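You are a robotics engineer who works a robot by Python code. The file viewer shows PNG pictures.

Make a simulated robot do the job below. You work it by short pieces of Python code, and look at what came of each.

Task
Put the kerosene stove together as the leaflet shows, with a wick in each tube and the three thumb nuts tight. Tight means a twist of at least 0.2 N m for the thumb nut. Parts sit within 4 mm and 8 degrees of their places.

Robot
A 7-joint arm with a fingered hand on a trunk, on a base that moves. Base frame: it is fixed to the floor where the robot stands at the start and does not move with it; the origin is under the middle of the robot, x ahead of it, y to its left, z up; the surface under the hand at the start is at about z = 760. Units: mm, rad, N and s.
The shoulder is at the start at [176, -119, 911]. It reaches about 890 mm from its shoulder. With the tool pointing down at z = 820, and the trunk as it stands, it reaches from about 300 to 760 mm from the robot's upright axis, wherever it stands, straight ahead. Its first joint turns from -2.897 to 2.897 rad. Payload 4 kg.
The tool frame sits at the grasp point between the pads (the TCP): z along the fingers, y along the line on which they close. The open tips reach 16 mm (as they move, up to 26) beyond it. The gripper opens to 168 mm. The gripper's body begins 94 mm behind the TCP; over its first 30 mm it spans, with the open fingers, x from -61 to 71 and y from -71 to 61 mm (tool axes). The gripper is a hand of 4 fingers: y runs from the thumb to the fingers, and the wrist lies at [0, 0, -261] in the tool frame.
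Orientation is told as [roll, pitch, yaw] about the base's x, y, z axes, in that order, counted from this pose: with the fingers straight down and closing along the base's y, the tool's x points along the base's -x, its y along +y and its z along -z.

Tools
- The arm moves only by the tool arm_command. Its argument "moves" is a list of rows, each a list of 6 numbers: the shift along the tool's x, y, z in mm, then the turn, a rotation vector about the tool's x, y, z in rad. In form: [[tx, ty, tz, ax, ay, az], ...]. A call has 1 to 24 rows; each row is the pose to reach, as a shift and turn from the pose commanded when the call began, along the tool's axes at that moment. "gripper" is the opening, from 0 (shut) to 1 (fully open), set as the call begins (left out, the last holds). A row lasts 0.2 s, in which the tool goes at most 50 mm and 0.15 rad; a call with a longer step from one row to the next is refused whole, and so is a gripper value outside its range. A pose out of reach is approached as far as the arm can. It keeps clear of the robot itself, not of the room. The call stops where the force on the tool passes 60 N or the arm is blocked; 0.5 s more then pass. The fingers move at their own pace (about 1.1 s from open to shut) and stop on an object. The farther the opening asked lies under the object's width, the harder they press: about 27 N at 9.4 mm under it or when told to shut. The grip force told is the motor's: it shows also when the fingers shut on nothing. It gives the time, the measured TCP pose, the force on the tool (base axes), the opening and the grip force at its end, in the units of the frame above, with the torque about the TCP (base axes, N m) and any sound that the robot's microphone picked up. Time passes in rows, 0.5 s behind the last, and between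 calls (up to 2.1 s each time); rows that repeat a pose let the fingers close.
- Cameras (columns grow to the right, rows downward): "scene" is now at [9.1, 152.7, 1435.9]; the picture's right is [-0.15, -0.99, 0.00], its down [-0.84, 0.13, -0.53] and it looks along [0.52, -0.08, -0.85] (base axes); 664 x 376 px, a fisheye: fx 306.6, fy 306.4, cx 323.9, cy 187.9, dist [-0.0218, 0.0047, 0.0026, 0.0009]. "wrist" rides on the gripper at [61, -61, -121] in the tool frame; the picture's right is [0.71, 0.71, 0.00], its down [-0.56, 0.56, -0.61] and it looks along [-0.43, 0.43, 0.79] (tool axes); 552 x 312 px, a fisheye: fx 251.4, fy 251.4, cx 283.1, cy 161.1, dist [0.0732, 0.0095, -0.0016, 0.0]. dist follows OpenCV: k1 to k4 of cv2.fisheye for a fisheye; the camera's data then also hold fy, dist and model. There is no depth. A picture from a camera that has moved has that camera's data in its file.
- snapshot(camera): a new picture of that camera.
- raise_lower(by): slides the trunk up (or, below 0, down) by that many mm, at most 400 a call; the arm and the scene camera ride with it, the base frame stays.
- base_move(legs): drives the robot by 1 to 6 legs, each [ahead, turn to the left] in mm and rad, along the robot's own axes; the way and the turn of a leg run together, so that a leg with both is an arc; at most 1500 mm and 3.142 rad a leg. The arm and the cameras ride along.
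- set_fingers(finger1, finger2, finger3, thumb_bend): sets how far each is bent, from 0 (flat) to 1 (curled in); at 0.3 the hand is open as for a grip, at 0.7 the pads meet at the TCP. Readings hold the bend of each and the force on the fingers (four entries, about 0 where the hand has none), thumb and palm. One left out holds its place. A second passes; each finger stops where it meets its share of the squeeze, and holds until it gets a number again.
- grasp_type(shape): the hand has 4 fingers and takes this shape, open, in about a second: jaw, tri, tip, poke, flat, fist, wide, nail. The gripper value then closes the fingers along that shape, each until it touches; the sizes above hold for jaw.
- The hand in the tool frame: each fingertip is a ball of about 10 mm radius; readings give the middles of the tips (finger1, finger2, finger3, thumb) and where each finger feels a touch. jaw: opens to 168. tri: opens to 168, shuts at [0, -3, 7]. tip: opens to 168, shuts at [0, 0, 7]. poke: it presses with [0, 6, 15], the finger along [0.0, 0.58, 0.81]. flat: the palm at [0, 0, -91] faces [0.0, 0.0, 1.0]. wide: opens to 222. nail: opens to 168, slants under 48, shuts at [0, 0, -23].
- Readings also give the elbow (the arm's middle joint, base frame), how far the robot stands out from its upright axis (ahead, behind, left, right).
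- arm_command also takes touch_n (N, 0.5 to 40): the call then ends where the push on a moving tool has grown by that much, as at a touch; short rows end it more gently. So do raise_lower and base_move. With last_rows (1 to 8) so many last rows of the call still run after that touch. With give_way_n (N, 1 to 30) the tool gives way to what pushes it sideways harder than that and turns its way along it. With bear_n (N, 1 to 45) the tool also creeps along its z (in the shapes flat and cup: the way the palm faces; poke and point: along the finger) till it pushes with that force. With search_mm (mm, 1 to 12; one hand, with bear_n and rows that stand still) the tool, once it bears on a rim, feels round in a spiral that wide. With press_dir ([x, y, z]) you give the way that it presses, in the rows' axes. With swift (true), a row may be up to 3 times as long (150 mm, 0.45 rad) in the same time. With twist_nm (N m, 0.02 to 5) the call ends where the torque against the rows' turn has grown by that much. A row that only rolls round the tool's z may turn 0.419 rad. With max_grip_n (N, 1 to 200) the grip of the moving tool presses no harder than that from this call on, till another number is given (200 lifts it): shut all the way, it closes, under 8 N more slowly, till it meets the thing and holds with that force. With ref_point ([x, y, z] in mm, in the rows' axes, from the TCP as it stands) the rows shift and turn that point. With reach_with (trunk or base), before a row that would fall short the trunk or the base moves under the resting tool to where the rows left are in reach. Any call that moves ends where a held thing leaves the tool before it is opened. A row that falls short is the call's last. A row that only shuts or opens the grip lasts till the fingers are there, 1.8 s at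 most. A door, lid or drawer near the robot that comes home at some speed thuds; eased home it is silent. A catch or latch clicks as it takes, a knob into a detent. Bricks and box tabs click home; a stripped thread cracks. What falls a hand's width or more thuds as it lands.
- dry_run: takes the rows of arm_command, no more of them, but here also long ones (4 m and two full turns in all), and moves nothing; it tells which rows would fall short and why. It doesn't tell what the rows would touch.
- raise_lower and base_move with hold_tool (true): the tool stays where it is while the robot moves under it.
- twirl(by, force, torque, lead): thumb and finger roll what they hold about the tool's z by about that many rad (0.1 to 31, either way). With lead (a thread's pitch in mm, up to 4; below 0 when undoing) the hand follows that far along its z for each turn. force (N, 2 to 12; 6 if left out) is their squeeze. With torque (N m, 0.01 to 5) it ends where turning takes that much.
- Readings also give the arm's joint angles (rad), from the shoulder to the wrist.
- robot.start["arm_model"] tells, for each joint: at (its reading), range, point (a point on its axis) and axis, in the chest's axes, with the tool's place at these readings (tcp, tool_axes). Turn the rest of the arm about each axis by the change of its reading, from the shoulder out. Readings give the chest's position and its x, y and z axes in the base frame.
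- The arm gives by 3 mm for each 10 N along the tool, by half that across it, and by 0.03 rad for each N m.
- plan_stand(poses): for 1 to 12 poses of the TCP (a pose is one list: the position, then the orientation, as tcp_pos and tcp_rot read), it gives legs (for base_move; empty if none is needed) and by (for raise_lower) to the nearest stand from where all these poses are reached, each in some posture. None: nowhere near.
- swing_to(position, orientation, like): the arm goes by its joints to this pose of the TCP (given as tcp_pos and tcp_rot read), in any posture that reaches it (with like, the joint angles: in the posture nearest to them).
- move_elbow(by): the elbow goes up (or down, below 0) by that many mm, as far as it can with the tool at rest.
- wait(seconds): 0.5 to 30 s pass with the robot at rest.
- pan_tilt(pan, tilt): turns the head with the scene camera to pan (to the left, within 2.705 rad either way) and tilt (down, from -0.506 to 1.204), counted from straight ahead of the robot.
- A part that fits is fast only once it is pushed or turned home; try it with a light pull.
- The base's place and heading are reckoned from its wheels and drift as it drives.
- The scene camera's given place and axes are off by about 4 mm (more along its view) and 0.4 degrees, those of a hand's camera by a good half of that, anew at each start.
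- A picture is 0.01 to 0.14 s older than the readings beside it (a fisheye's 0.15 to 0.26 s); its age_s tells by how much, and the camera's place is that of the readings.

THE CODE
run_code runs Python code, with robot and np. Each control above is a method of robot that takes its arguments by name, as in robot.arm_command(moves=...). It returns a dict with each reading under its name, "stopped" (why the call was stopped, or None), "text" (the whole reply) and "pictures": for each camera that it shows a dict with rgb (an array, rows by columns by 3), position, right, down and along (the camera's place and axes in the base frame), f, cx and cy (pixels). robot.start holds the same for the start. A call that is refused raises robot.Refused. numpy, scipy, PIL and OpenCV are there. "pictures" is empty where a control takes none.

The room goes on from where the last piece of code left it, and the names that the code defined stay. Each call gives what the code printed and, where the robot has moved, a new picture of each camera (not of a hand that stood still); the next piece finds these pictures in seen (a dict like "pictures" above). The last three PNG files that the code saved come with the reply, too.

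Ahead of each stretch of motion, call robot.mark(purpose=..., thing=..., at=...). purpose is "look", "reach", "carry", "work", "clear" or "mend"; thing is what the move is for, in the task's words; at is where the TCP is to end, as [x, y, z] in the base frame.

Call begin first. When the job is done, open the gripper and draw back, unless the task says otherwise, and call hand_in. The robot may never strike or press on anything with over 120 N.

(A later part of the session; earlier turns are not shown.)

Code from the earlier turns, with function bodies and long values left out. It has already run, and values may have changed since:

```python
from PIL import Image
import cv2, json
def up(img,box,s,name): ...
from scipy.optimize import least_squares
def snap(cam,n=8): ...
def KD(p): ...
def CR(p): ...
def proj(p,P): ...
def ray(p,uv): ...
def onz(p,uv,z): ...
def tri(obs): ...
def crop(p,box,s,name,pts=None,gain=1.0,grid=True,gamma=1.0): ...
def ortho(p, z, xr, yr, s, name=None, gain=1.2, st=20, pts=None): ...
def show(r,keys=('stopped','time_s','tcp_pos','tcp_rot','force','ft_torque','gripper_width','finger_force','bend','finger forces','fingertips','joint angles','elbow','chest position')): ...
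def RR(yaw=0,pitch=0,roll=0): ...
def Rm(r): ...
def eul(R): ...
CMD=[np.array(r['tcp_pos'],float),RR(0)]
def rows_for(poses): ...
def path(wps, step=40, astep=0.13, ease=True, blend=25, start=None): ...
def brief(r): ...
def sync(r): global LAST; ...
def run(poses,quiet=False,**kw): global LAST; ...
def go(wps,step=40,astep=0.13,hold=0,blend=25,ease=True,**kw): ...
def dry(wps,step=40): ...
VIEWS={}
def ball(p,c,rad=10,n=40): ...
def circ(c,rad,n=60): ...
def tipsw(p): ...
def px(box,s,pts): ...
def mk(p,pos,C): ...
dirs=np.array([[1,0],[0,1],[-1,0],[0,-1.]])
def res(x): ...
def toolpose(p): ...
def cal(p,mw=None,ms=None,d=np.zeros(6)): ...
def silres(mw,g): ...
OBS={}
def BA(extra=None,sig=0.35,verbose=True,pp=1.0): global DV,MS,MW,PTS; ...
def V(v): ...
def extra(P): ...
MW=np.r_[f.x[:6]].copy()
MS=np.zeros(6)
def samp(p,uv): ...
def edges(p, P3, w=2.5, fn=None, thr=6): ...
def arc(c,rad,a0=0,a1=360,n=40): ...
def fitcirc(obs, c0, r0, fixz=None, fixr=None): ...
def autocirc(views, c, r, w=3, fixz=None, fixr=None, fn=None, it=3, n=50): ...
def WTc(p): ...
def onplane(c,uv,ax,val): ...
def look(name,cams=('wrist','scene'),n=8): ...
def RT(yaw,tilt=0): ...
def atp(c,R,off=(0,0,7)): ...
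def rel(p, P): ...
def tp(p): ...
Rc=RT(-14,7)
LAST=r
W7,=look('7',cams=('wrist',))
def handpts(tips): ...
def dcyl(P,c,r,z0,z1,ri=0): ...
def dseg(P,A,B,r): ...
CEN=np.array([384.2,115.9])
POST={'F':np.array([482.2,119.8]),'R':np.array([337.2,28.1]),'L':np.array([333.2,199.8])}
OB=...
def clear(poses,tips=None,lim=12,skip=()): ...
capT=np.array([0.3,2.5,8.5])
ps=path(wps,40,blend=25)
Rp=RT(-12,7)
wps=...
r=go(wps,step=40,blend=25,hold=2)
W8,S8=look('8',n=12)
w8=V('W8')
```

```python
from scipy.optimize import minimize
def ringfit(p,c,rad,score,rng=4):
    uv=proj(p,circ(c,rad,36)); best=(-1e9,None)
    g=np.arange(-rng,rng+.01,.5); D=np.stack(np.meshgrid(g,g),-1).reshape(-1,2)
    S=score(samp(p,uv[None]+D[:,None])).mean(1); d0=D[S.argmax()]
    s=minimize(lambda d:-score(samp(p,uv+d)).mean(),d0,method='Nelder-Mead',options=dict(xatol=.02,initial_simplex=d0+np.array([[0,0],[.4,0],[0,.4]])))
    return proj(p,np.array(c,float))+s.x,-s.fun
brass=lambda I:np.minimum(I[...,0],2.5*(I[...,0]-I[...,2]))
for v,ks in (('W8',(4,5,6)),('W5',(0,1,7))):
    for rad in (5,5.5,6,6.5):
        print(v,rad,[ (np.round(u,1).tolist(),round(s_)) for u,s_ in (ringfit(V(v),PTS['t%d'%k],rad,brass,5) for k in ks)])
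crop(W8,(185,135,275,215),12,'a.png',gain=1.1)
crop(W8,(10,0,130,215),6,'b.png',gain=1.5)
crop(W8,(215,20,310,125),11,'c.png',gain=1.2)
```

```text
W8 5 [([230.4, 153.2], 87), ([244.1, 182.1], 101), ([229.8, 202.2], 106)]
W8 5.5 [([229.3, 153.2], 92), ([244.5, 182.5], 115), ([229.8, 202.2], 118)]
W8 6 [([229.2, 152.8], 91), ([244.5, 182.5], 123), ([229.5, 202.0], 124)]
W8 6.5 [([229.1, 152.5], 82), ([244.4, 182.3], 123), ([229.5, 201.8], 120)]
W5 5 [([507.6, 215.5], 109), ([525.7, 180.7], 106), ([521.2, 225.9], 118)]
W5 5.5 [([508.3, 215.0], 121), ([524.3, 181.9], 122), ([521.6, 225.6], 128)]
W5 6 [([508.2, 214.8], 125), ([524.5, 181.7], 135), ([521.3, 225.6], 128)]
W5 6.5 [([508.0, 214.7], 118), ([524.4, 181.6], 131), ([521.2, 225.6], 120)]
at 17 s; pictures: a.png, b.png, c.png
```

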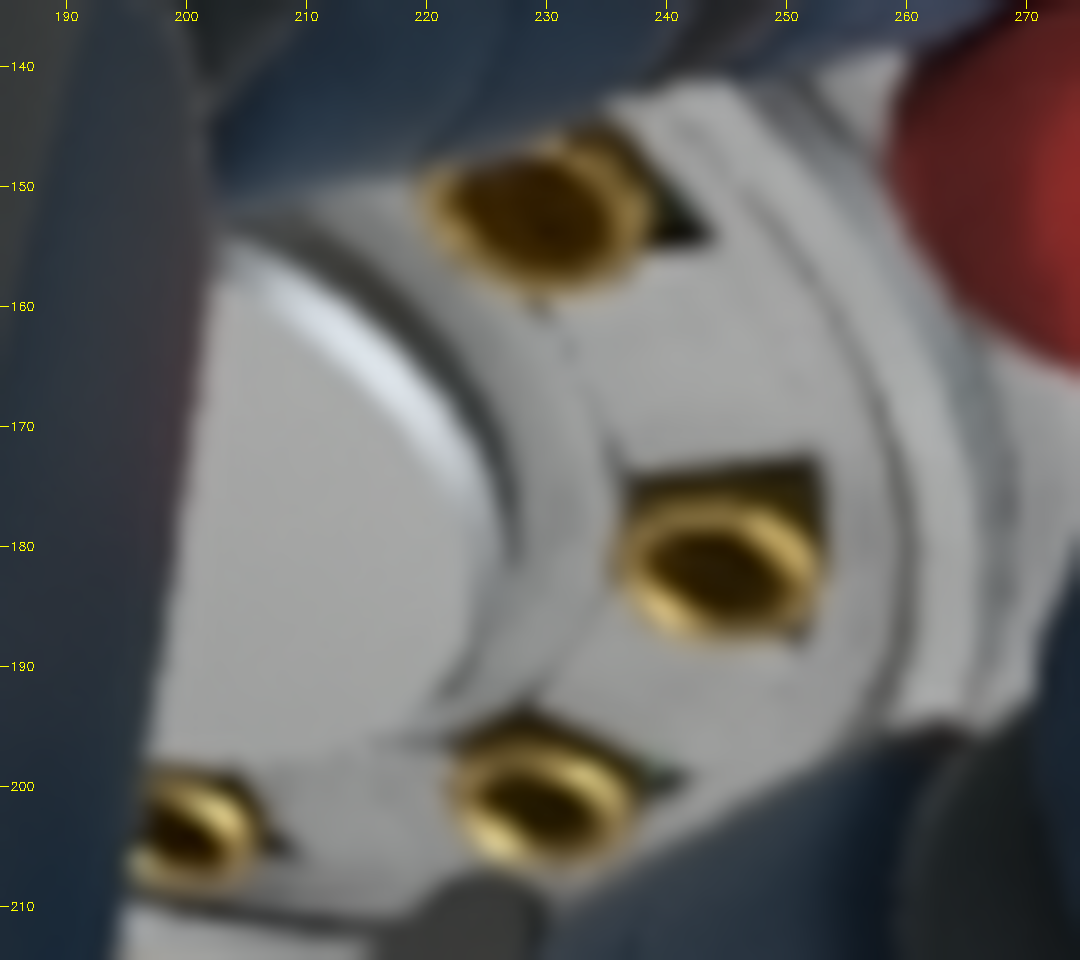

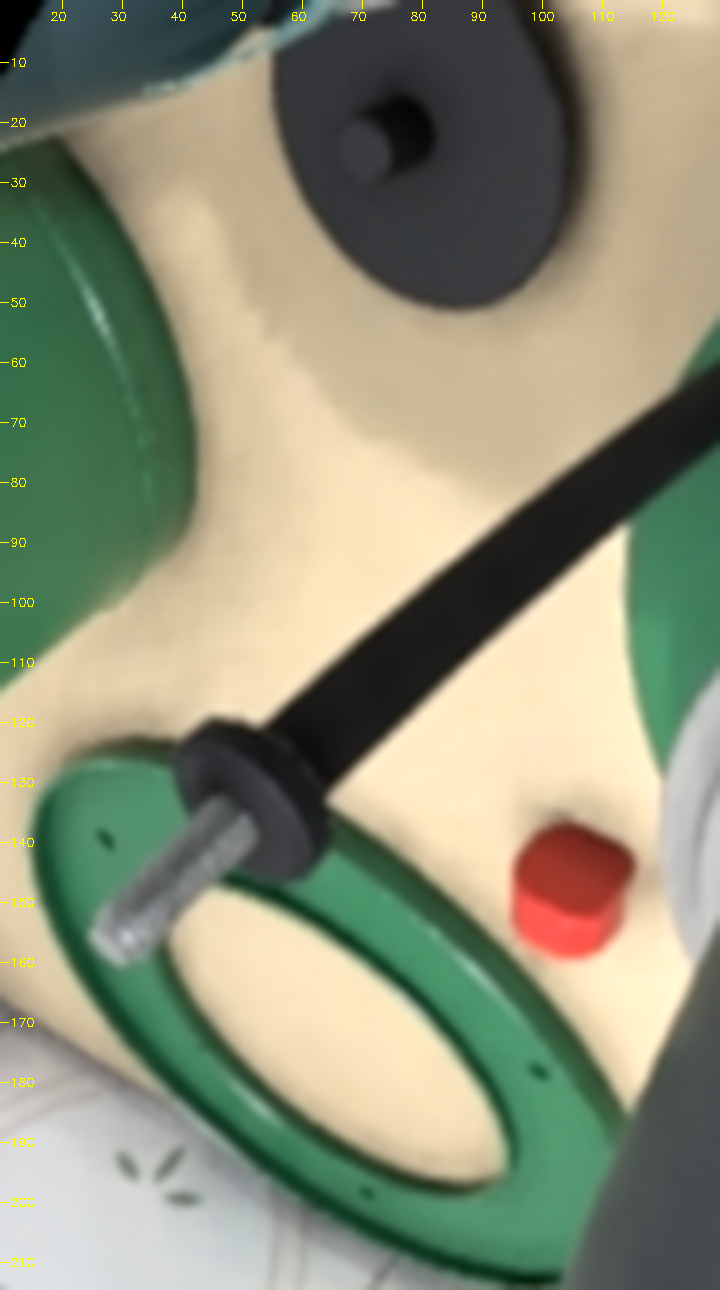

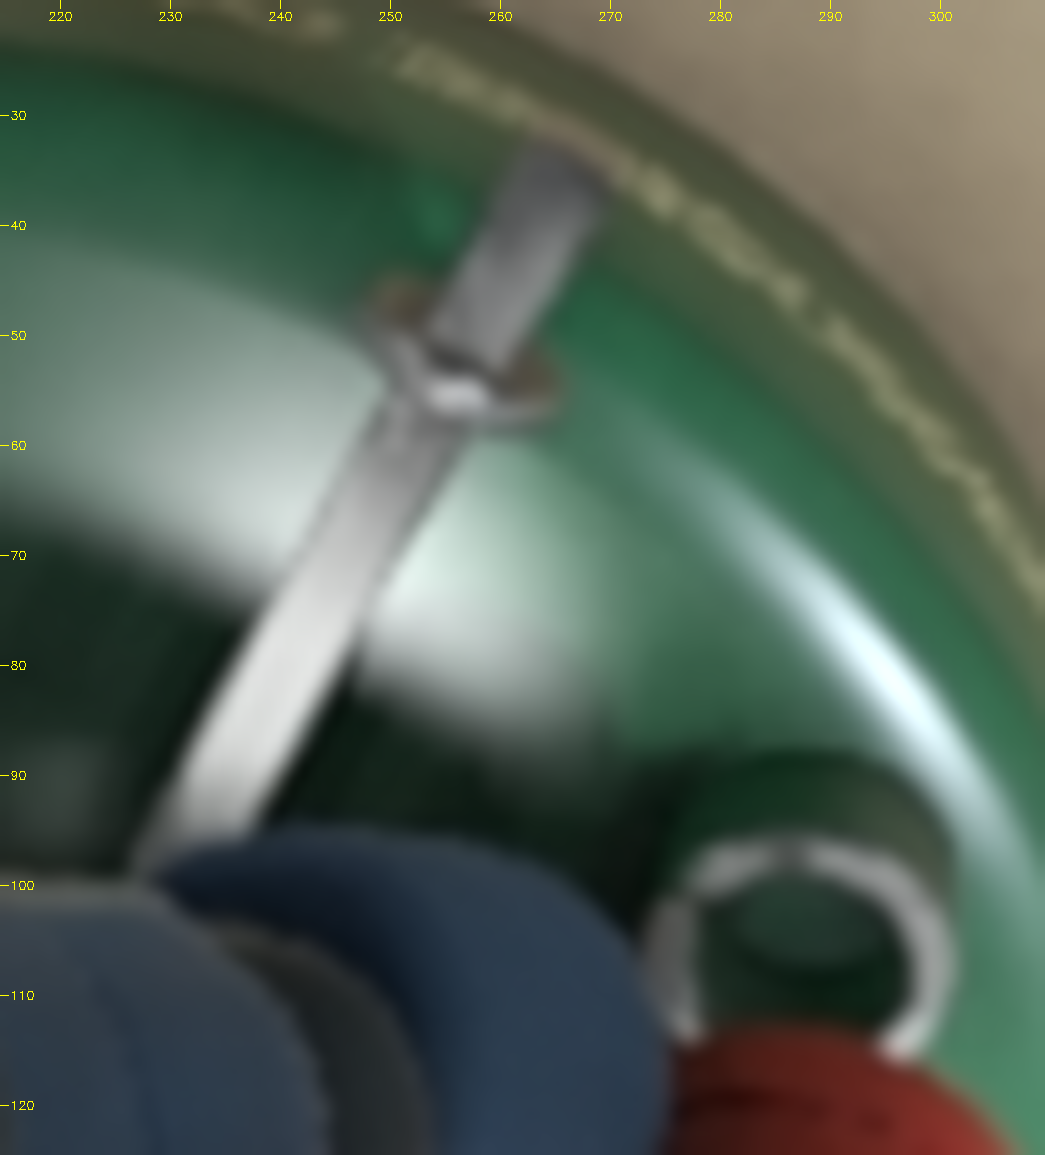

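```python
def BA(extra=None,sig=0.35,verbose=True,pp=1.5,showpts=True):
    global MW,MS,PTS,DV
    from scipy.sparse import lil_matrix
    names=[k for k in OBS if len(OBS[k])>1]; vs=sorted({v for k in names for v in OBS[k]})
    X0=np.array([tri([(V(v),np.array(uv)) for v,uv in OBS[k].items()])[0] for k in names])
    idx={v:[i for i,k in enumerate(names) if v in OBS[k]] for v in vs}; UV={v:np.array([OBS[names[i]][v] for i in idx[v]],float) for v in vs}
    nv=len(vs); sc=np.array([1,1,1,1e-3,1e-3,1e-3])
    def un(x): return x[:6]*sc,x[6:12]*sc,x[12:15],x[15:15+6*nv].reshape(nv,6)*sc,x[15+6*nv:].reshape(-1,3)
    off={v:np.r_[(VIEWS[v]['cmd']-toolpose(VIEWS[v])[0])*.5 if 'cmd' in VIEWS[v] and v[0]=='W' else np.zeros(3),0,0,0] for v in vs}
    def rs(x,split=False):
        mw,ms,g,D,X=un(x); o=[]
        for j,v in enumerate(vs): o.append((proj(cal(VIEWS[v],mw,ms,D[j]),X[idx[v]])-UV[v]).ravel()/sig)
        if split: return o
        o+=[silres(mw,g),mw/np.array([2.5,2.5,2.5,.004,.004,.004]),ms/np.array([4,4,6,.007,.007,.007])]
        for j,v in enumerate(vs): o.append((D[j]-off[v])/(np.array([pp,pp,pp,.002,.002,.002]) if v[0]=='W' else np.array([.5,.5,.5,.0007,.0007,.0007])))
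        if extra: o.append(extra(dict(zip(names,X))))
        return np.concatenate(o)
    x0=np.r_[MW/sc,MS/sc,99,7,12,np.concatenate([DV.get(v,np.zeros(6))/sc for v in vs]),X0.ravel()]
    s=least_squares(rs,x0,loss='soft_l1',f_scale=2,max_nfev=25)
    MW,MS,g,D,X=un(s.x); PTS=dict(zip(names,X)); DV.update(zip(vs,D))
    if verbose:
        print('MW',MW[:3],np.degrees(MW[3:]),'MS',MS[:3],np.degrees(MS[3:]),'g',g)
        for j,(v,o) in enumerate(zip(vs,rs(s.x,True))):
            o=o.reshape(-1,2)*sig; bad=[(names[idx[v][i]],np.round(o[i],1).tolist()) for i in range(len(o)) if np.abs(o[i]).max()>0.8]
            print(v,'d',D[j][:3],np.degrees(D[j][3:]),('true-cmd',tp(V(v))[0]-VIEWS[v]['cmd']) if 'cmd' in VIEWS[v] and v[0]=='W' else '','rms',round(np.sqrt((o**2).mean()),2),bad)
        if showpts: print({k:np.round(x,1).tolist() for k,x in PTS.items()})
VIEWS['W4']['cmd']=np.array([490.,-50,930])
for k,uv in dict(t4=(229.2,152.8),t5=(244.5,182.5),t6=(229.5,202.0),t7=(199.3,204.0),h1=(99.4,178.2),h2=(27.2,139.5),h3=(70.7,198.4),spreadknob=(70,24.6),postR=(49.2,135.7),neck=(287.2,108.0)).items(): OBS[k]['W8']=uv
OBS['postR']={'W4':(537.3,35.2),'W8':(49.2,135.7),'S0':(357.2,176.6)}
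for k,uv in dict(t1=(524.5,181.7),t0=(508.2,214.8),t7=(521.3,225.6)).items(): OBS[k]['W5']=uv
OBS['rodcol']={'W8':(256.0,52.3),'S0':(320.6,227.5)}
BA(extra)
w8=V('W8')
grey=lambda I:I.min(-1)
print(autocirc([(w8,100,330)],PTS['neck'],10.8,w=1.5,fixz=PTS['neck'][2],fn=grey))
t8,R8=tp(w8); print('tool',t8,'cap axis at contact',t8+R8@np.array([0,3.2,7.8]))
c=t8+R8@np.array([0,3.2,7.8]); 
ctop=autocirc([(w8,-60,130)],c+[0,0,6.5],14.7,w=3,fixr=14.7,fixz=c[2]+6,fn=lambda I:I[...,0]-I[...,1]); print('top',ctop)
cbot=autocirc([(w8,150,250)],c+[0,0,-12],14.7,w=3,fixr=14.7,fixz=c[2]-11.5,fn=lambda I:I[...,0]-I[...,1]); print('bot',cbot)
crop(W8,(250,80,330,180),11,'b.png',gain=1.2,pts=proj(w8,np.vstack([circ(PTS['neck'],10.8),circ(ctop[0],14.7),circ(cbot[0],14.7)])))
print(onz(w8,[(265.5,34.5),(256,52.3),(234,93)],PTS['rodcol'][2]))
```

```text
MW [0.2  1.62 1.23] [-0.14  0.09 -0.02] MS [-1.09 -2.23 -5.84] [-0.18  0.71 -0.44] g [98.83  7.17 12.35]
S0 d [0.01 0.02 0.05] [-0.01  0.    0.  ]  rms 0.21 []
W0 d [-0.84  0.44  0.06] [ 0.04 -0.01 -0.01]  rms 0.17 []
W4 d [ 3.24 -0.18  0.34] [ 0.06 -0.01 -0.06] ('true-cmd', array([-0.89,  0.73, -2.11])) rms 0.21 []
W5 d [ 0.6  -0.08  1.19] [ 0.03 -0.03  0.07] ('true-cmd', array([-1.78, -0.56,  0.18])) rms 0.08 []
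W8 d [ 2.33 -1.71  0.14] [-0.11  0.03  0.01] ('true-cmd', array([-1.93,  0.62, -0.78])) rms 0.14 []
{'cap': [487.4, -56.2, 780.5], 'nutB': [579.9, 81.8, 787.5], 'nutA': [601.3, 134.2, 787.4], 'nutC': [551.7, 230.9, 787.3], 'spreadknob': [367.3, -80.1, 785.2], 'h1': [651.0, -31.7, 767.3], 'h2': [660.0, -203.6, 767.3], 'h3': [804.0, -110.2, 767.2], 'burner': [384.1, 115.9, 872.0], 'postR': [339.4, 29.0, 927.7], 'postF': [483.6, 121.1, 928.2], 'leafcorner': [646.9, 42.5, 769.7], 't0': [426.6, 100.5, 866.8], 't1': [403.3, 76.0, 866.8], 't2': [369.6, 75.0, 866.8], 't3': [344.4, 98.1, 866.7], 't4': [343.4, 132.1, 867.0], 't5': [366.6, 156.9, 866.8], 't6': [400.4, 157.9, 866.9], 't7': [425.6, 135.1, 866.6], 'neck': [301.7, 154.2, 838.2], 'rodcol': [272.0, 112.3, 850.8]}
(array([301.38, 154.01, 838.22]), np.float64(10.725907376403004), np.float64(0.1205136894610153), 50)
tool [297.82 151.93 892.69] cap axis at contact [299.42 154.84 884.94]
top (array([298.42, 154.3 , 890.94]), 14.7, np.float64(0.1792121834240779), 50)
bot (array([298.2 , 154.06, 873.44]), 14.7, np.float64(0.12917613336351141), 44)
[[258.82 111.42 850.76]
 [271.93 112.28 850.76]
 [306.14 113.73 850.76]]
at 17 s; pictures: b.png
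```

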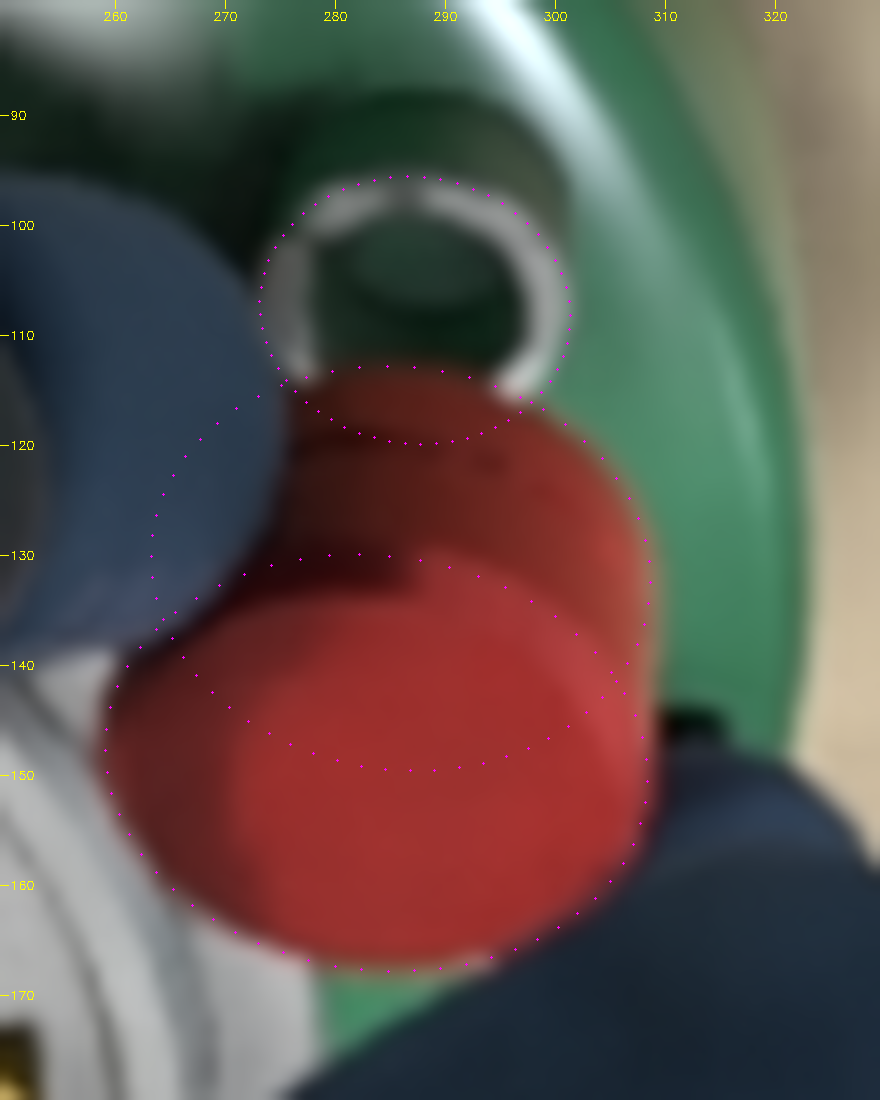

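```python
for v,uvs in (('W0',[(415,97),(427.5,87)]),('W4',[(526,47),(547,20.5)])):
    print(v,[onplane(V(v),uv,1,113) for uv in uvs])
p0=CMD[0].copy()
r=go([(p0+[2.8,0,-12],None),(p0+[2.8,0,-30],None)],step=10,blend=4,hold=2)
W9,=look('9',cams=('wrist',))
w9=V('W9')
crop(W9,(230,60,350,180),9,'b.png',gain=1.4,pts=proj(w9,np.vstack([circ(PTS['neck'],10.8)])))
```

```text
W0 [array([310.16, 113.  , 844.8 ]), array([280.95, 113.  , 843.44])]
W4 [array([304.1 , 113.  , 845.19]), array([266.9 , 113.  , 843.48])]
t=18.9 stop=None pos=[302.1, 153.0, 863.9] rot=[  0.1  -7.  -11.9] F=[0.1, -0.5, 0.6] T=[0.02, 0.03, -0.01] w=112.0 gf=6.5 ff=[0.0, 6.8, 0.0, 0.0, 6.8, 0.0] | mean force=[-0.01, 0.26, 0.11] | touch=[None, [0.7, 18.1, 9.0], None, [0.4, -11.6, 7.0]] | joints allow a turn about the tool's z of=[3.142, -2.793]
   cmd-meas [ 0.46 -1.69 -0.43] q [0.154, -1.564, -0.405, 2.543, 0.225, 0.997, -0.141] elbow [215.6, -93.2, 1245.6] chest z 990.1
9 cmd [302.56 151.31 863.47] read [302.1 153.  863.9] cam [300.92 151.34 864.36] [  0.15  -6.97 -11.99]
at 19 s; pictures: scene, wrist, b.png
```

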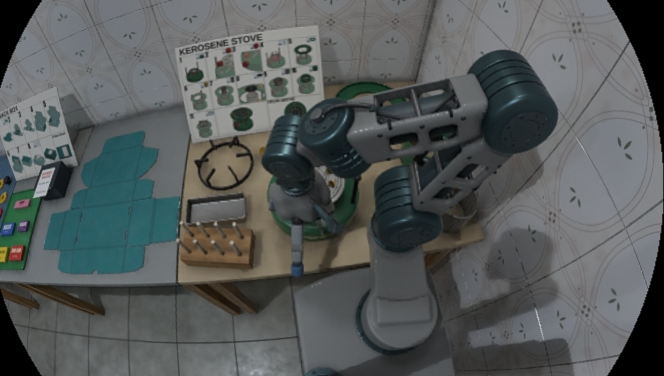

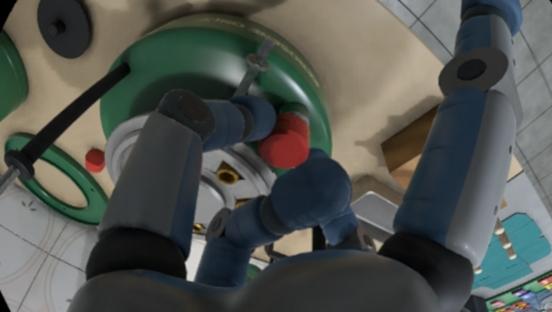

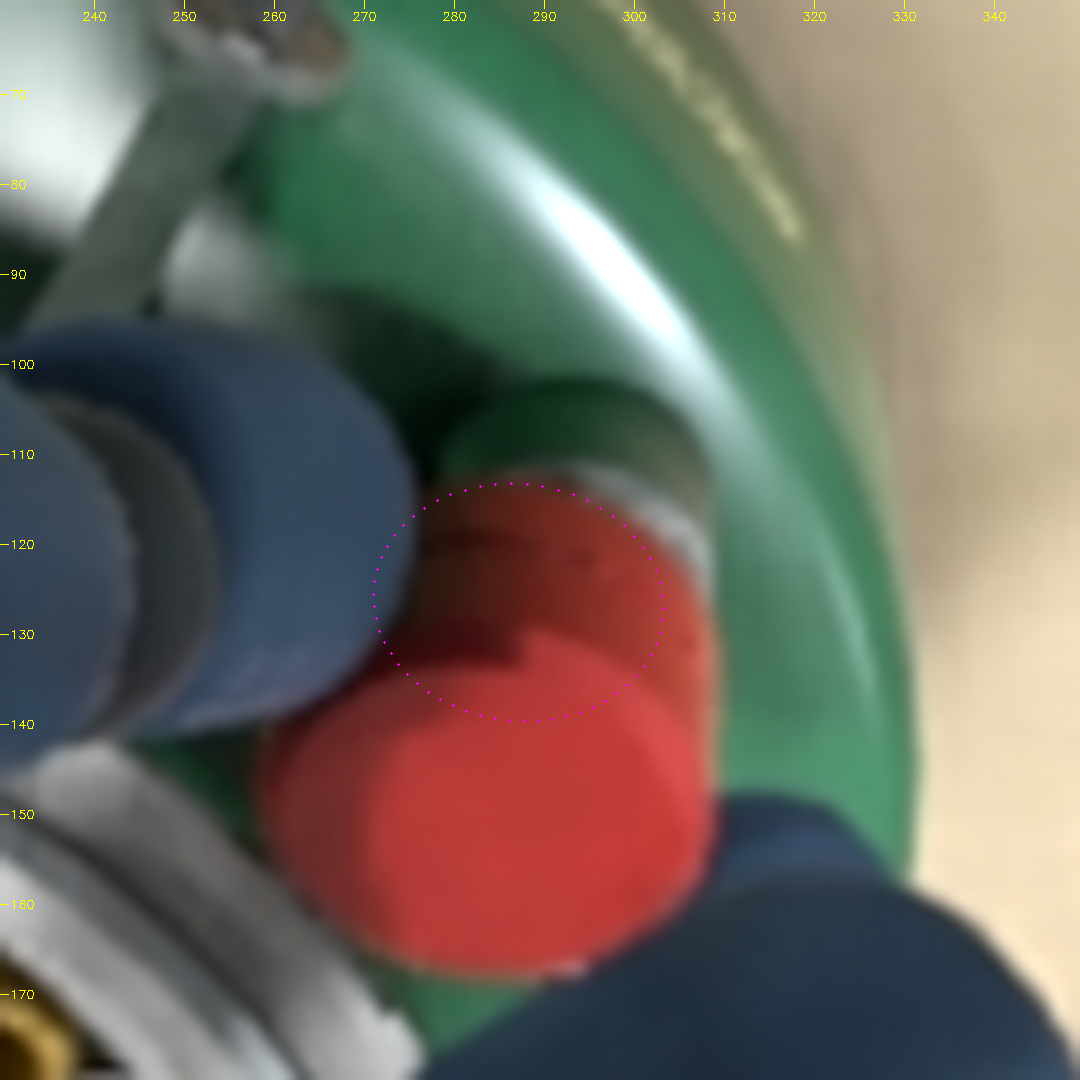

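```python
top=px((230,60),9,[(578,462),(620,467),(660,490),(695,520),(712,560)]); base=px((230,60),9,[(440,445),(470,408),(520,384),(575,377),(630,386),(680,415),(708,460)])
b8=px((215,20),11,[(700,785),(745,757),(800,748),(860,757),(910,790),(950,850)])
for z in (820,822,824,826): print(z,fitcirc([(w8,b8)],[301,154,z],10.75,fixz=z,fixr=10.75)[0],fitcirc([(w9,base)],[301,154,z],10.75,fixz=z,fixr=10.75)[0])
print(fitcirc([(w9,top)],PTS['neck'],10.75,fixz=838.2,fixr=10.75))
capb=rel(w8,cbot[0]); t9,R9=tp(w9); print('cap bottom now',t9+R9@capb, capb)
print(ringfit(w9,PTS['t5'],6.2,brass,6),proj(w9,PTS['t5']), onz(w9,ringfit(w9,PTS['t5'],6.2,brass,6)[0],866.8)-PTS['t5'])
```

```text
820 [303.94 154.89 820.  ] [300.7  157.78 820.  ]
822 [303.07 154.45 822.  ] [299.76 157.15 822.  ]
824 [302.2  154.01 824.  ] [298.82 156.53 824.  ]
826 [301.34 153.57 826.  ] [297.88 155.93 826.  ]
(array([297.79, 156.29, 838.2 ]), 10.75, np.float64(0.131734877210209))
cap bottom now [301.29 153.59 845.12] [ 2.44  2.22 19.09]
(array([233.98, 200.27]), np.float64(28.480342864990234)) [239.88 208.19] [-6.07 -7.76  0.02]
at 19 s; pictures: none, as the robot has not moved
```

```python
r=go([(CMD[0]+[-3.3,2.6,-3],None)],step=10,hold=2)
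W10,=look('10',cams=('wrist',))
w10=V('W10')
t10,R10=tp(w10); cb=t10+R10@capb; print('cap bottom',cb)
crop(W10,(230,60,350,180),9,'b.png',gain=1.4,pts=proj(w10,np.vstack([circ(np.r_[cb[:2],825],10.75)])))
print(autocirc([(w10,140,280)],np.r_[cb[:2],825.3],10.75,w=4,fixz=825.3,fixr=10.75))
```

```text
t=19.6 stop=None pos=[298.6, 154.9, 858.9] rot=[ -0.1  -7.  -11.9] F=[-0.8, -0.3, 0.1] T=[0.02, 0.03, -0.03] w=112.0 gf=6.5 ff=[0.0, 6.8, 0.0, 0.1, 6.8, 0.1] | mean force=[-0.02, 0.12, -0.93] | touch=[None, [0.0, 18.0, 8.6], None, [-0.7, -10.9, 7.0]] | joints allow a turn about the tool's z of=[3.142, -2.793]
   cmd-meas [ 0.66 -0.99  1.57] q [0.143, -1.573, -0.386, 2.557, 0.216, 0.967, -0.112] elbow [215.9, -88.8, 1250.2] chest z 992.7
10 cmd [299.26 153.91 860.47] read [298.6 154.9 858.9] cam [298.55 154.71 860.65] [  0.01  -7.01 -12.01]
cap bottom [298.92 156.9  841.4 ]
(array([298.57, 156.3 , 825.3 ]), 10.75, np.float64(0.17802488147252288), 43)
at 20 s; pictures: scene, wrist, b.png
```

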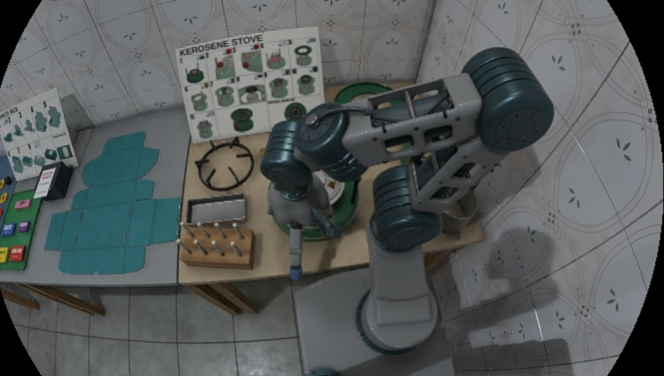

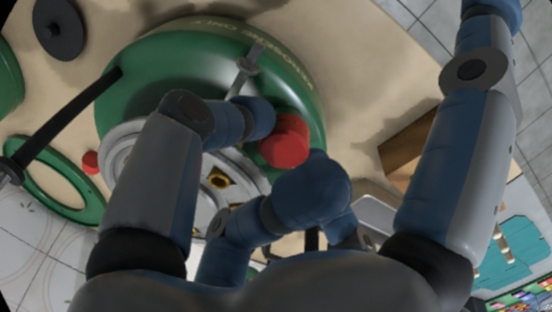

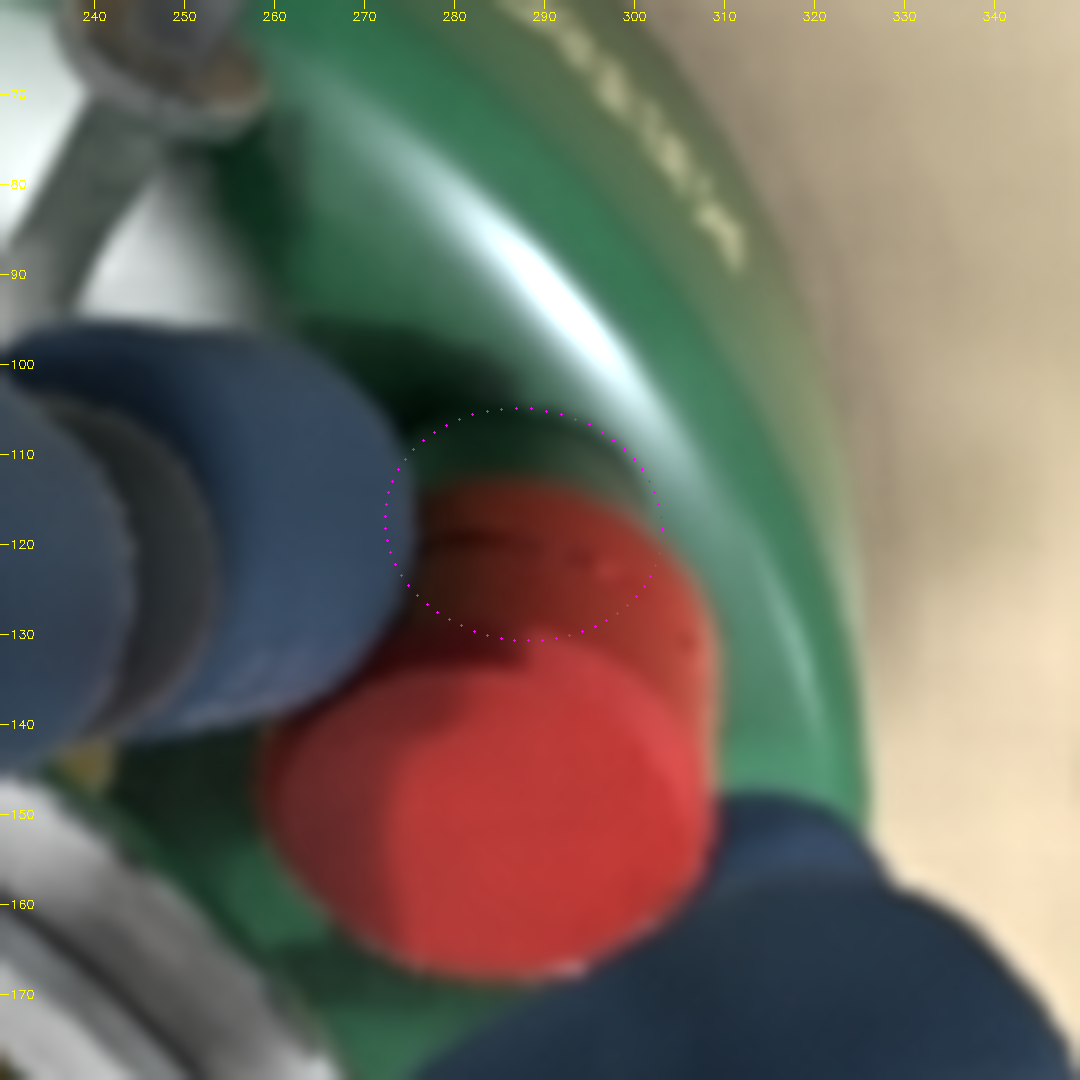

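```python
r=go([(CMD[0]+[-0.2,-0.4,-13],None)],step=1.6,ease=False,touch_n=3.0)
print(r['fingertips'])
W11,=look('11',cams=('wrist',))
crop(W11,(200,50,350,180),8,'b.png',gain=1.4)
```

```text
t=21.8 stop=stopped in row 9: the force on the tool changed by as much as was asked; the commanded pose now lies on the row's line, as far along as the tool got pos=[299.0, 153.9, 850.5] rot=[  0.1  -7.  -11.9] F=[-0.3, 0.5, 0.5] T=[-0.02, -0.01, -0.01] w=112.1 gf=5.4 ff=[0.0, 5.8, 0.1, 0.0, 5.4, 0.1] | touch=[None, [0.3, 16.2, 8.2], None, [-0.1, -14.2, 7.5]] | joints allow a turn about the tool's z of=[2.967, -2.793] | stopped in row 9=the force on the tool changed by as much as was asked; the commanded pose now lies on the row's line, as far along as the tool got
   cmd-meas [0. 0. 0.] q [0.159, -1.573, -0.353, 2.578, 0.199, 0.909, -0.105] elbow [216.3, -79.5, 1254.9] chest z 997.0
[[124.3, -0.3, -12.7], [-0.3, 22.9, 7.1], [22.7, -1.3, -52.1], [-0.8, -20.6, 7.1]]
11 cmd [299.  153.9 850.5] read [299.  153.9 850.5] cam [298.09 154.79 851.47] [  0.04  -7.   -12.07]
at 22 s; pictures: scene, wrist, b.png
```

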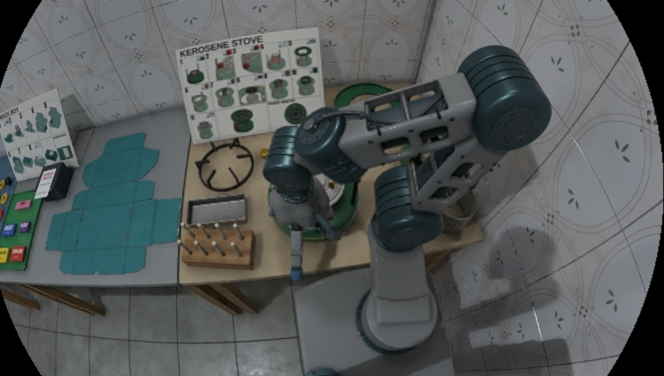

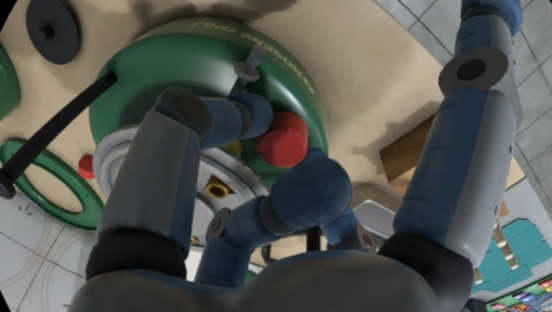

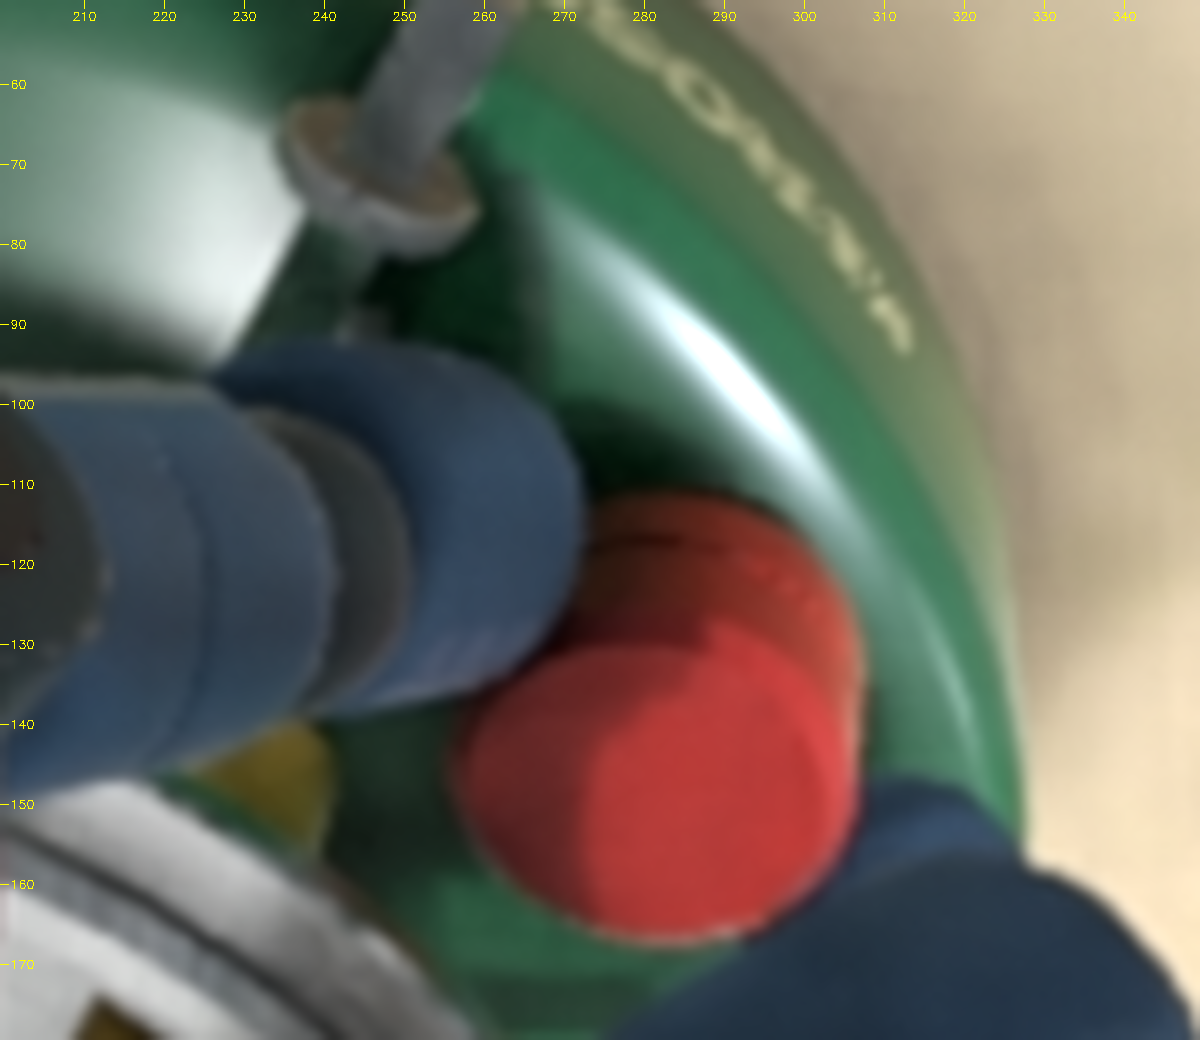

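```python
robot.mark(purpose='work',thing='filler cap',at=[299,154,842])
r=go([(CMD[0]+[0,-0.5,-12],None)],step=1.5,ease=False,touch_n=5.0)
print(r['fingertips'])
W12,=look('12',cams=('wrist',))
crop(W12,(200,50,350,180),8,'b.png',gain=1.4)
```

```text
t=23.1 stop=stopped in row 4: the force on the tool changed by as much as was asked; the commanded pose now lies on the row's line, as far along as the tool got pos=[299.2, 155.1, 850.2] rot=[  0.2  -7.  -12. ] F=[-0.4, 0.0, 1.7] T=[0.07, -0.01, -0.03] w=111.6 gf=8.4 ff=[0.0, 8.7, 0.1, 0.0, 8.4, 0.1] | touch=[None, [0.4, 19.0, 7.8], None, [0.0, -8.9, 6.1]] | out of reach, approached as far as the arm can=row 4 (row 4: the arm would meet the robot's body; short by 4.0 mm and 0.0 rad) | joints allow a turn about the tool's z of=[2.967, -2.793] | stopped in row 4=the force on the tool changed by as much as was asked; the commanded pose now lies on the row's line, as far along as the tool got
   cmd-meas [0. 0. 0.] q [0.166, -1.585, -0.34, 2.576, 0.197, 0.901, -0.099] elbow [216.1, -79.5, 1254.7] chest z 997.0
[[124.3, -0.3, -12.7], [0.0, 26.2, 9.1], [22.7, -1.3, -52.1], [-0.1, -17.1, 5.6]]
12 cmd [299.2 155.1 850.2] read [299.2 155.1 850.2] cam [297.54 154.76 850.6 ] [  0.09  -6.98 -12.03]
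at 23 s; pictures: scene, wrist, b.png
```

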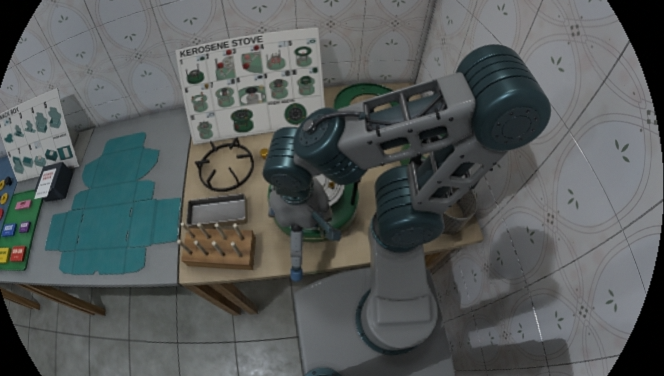

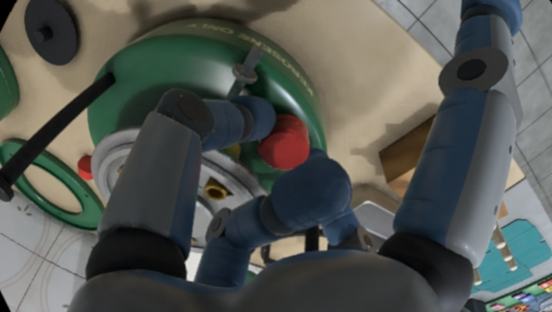

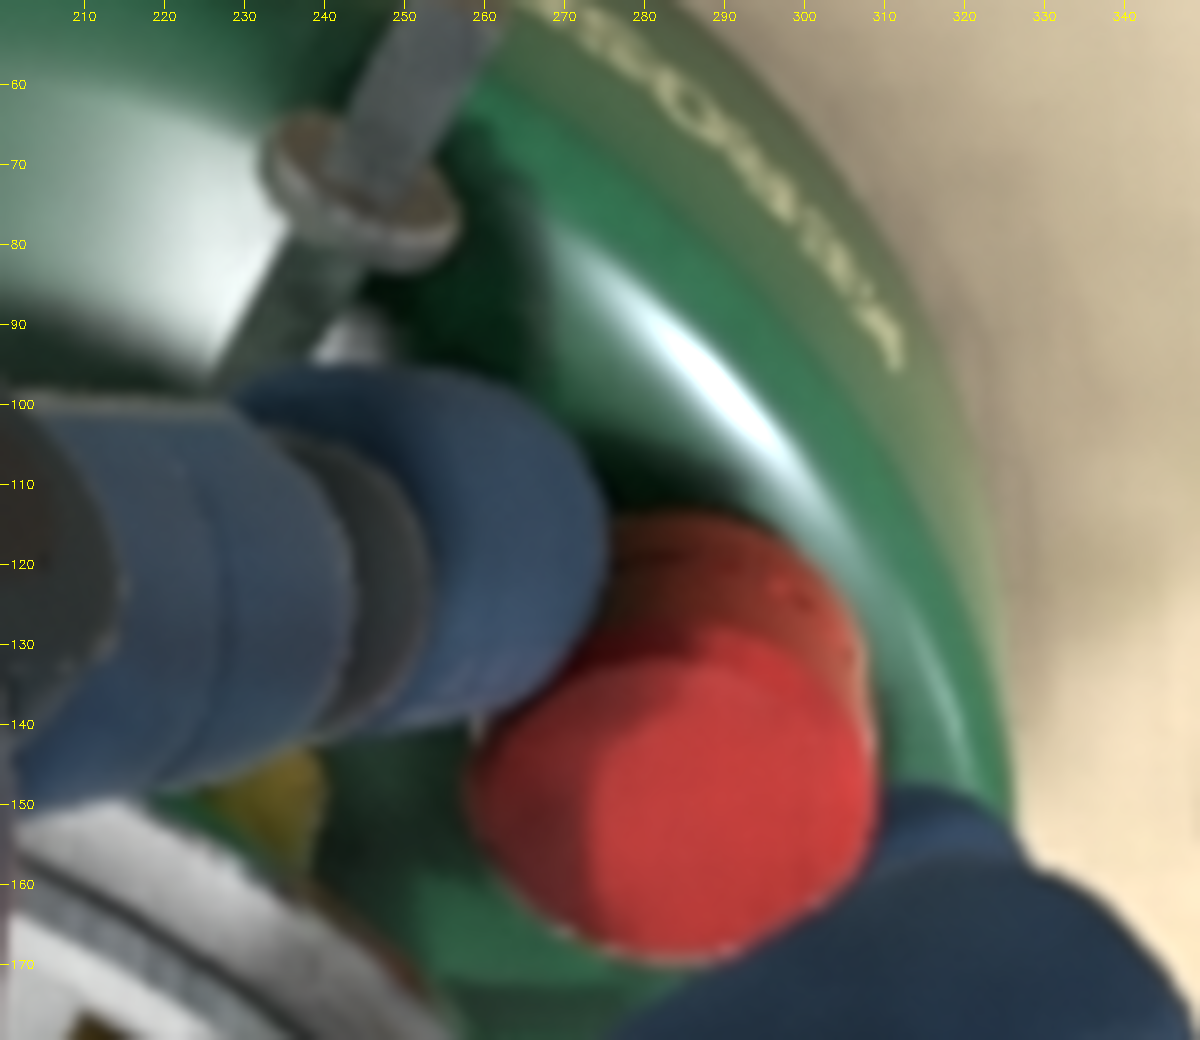

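```python
for v in ('W10','W11','W12'):
    p=VIEWS[v]; im=np.hstack([p['f32'][0:130,0:130],p['f32'][30:160,215:275],p['f32'][150:280,190:260]])
    Image.fromarray(np.clip(cv2.resize(im,None,fx=5,fy=5,interpolation=cv2.INTER_LANCZOS4)*1.3,0,255).astype(np.uint8)).save(v+'.png')
```

```text
at 23 s; pictures: W10.png, W11.png, W12.png
```

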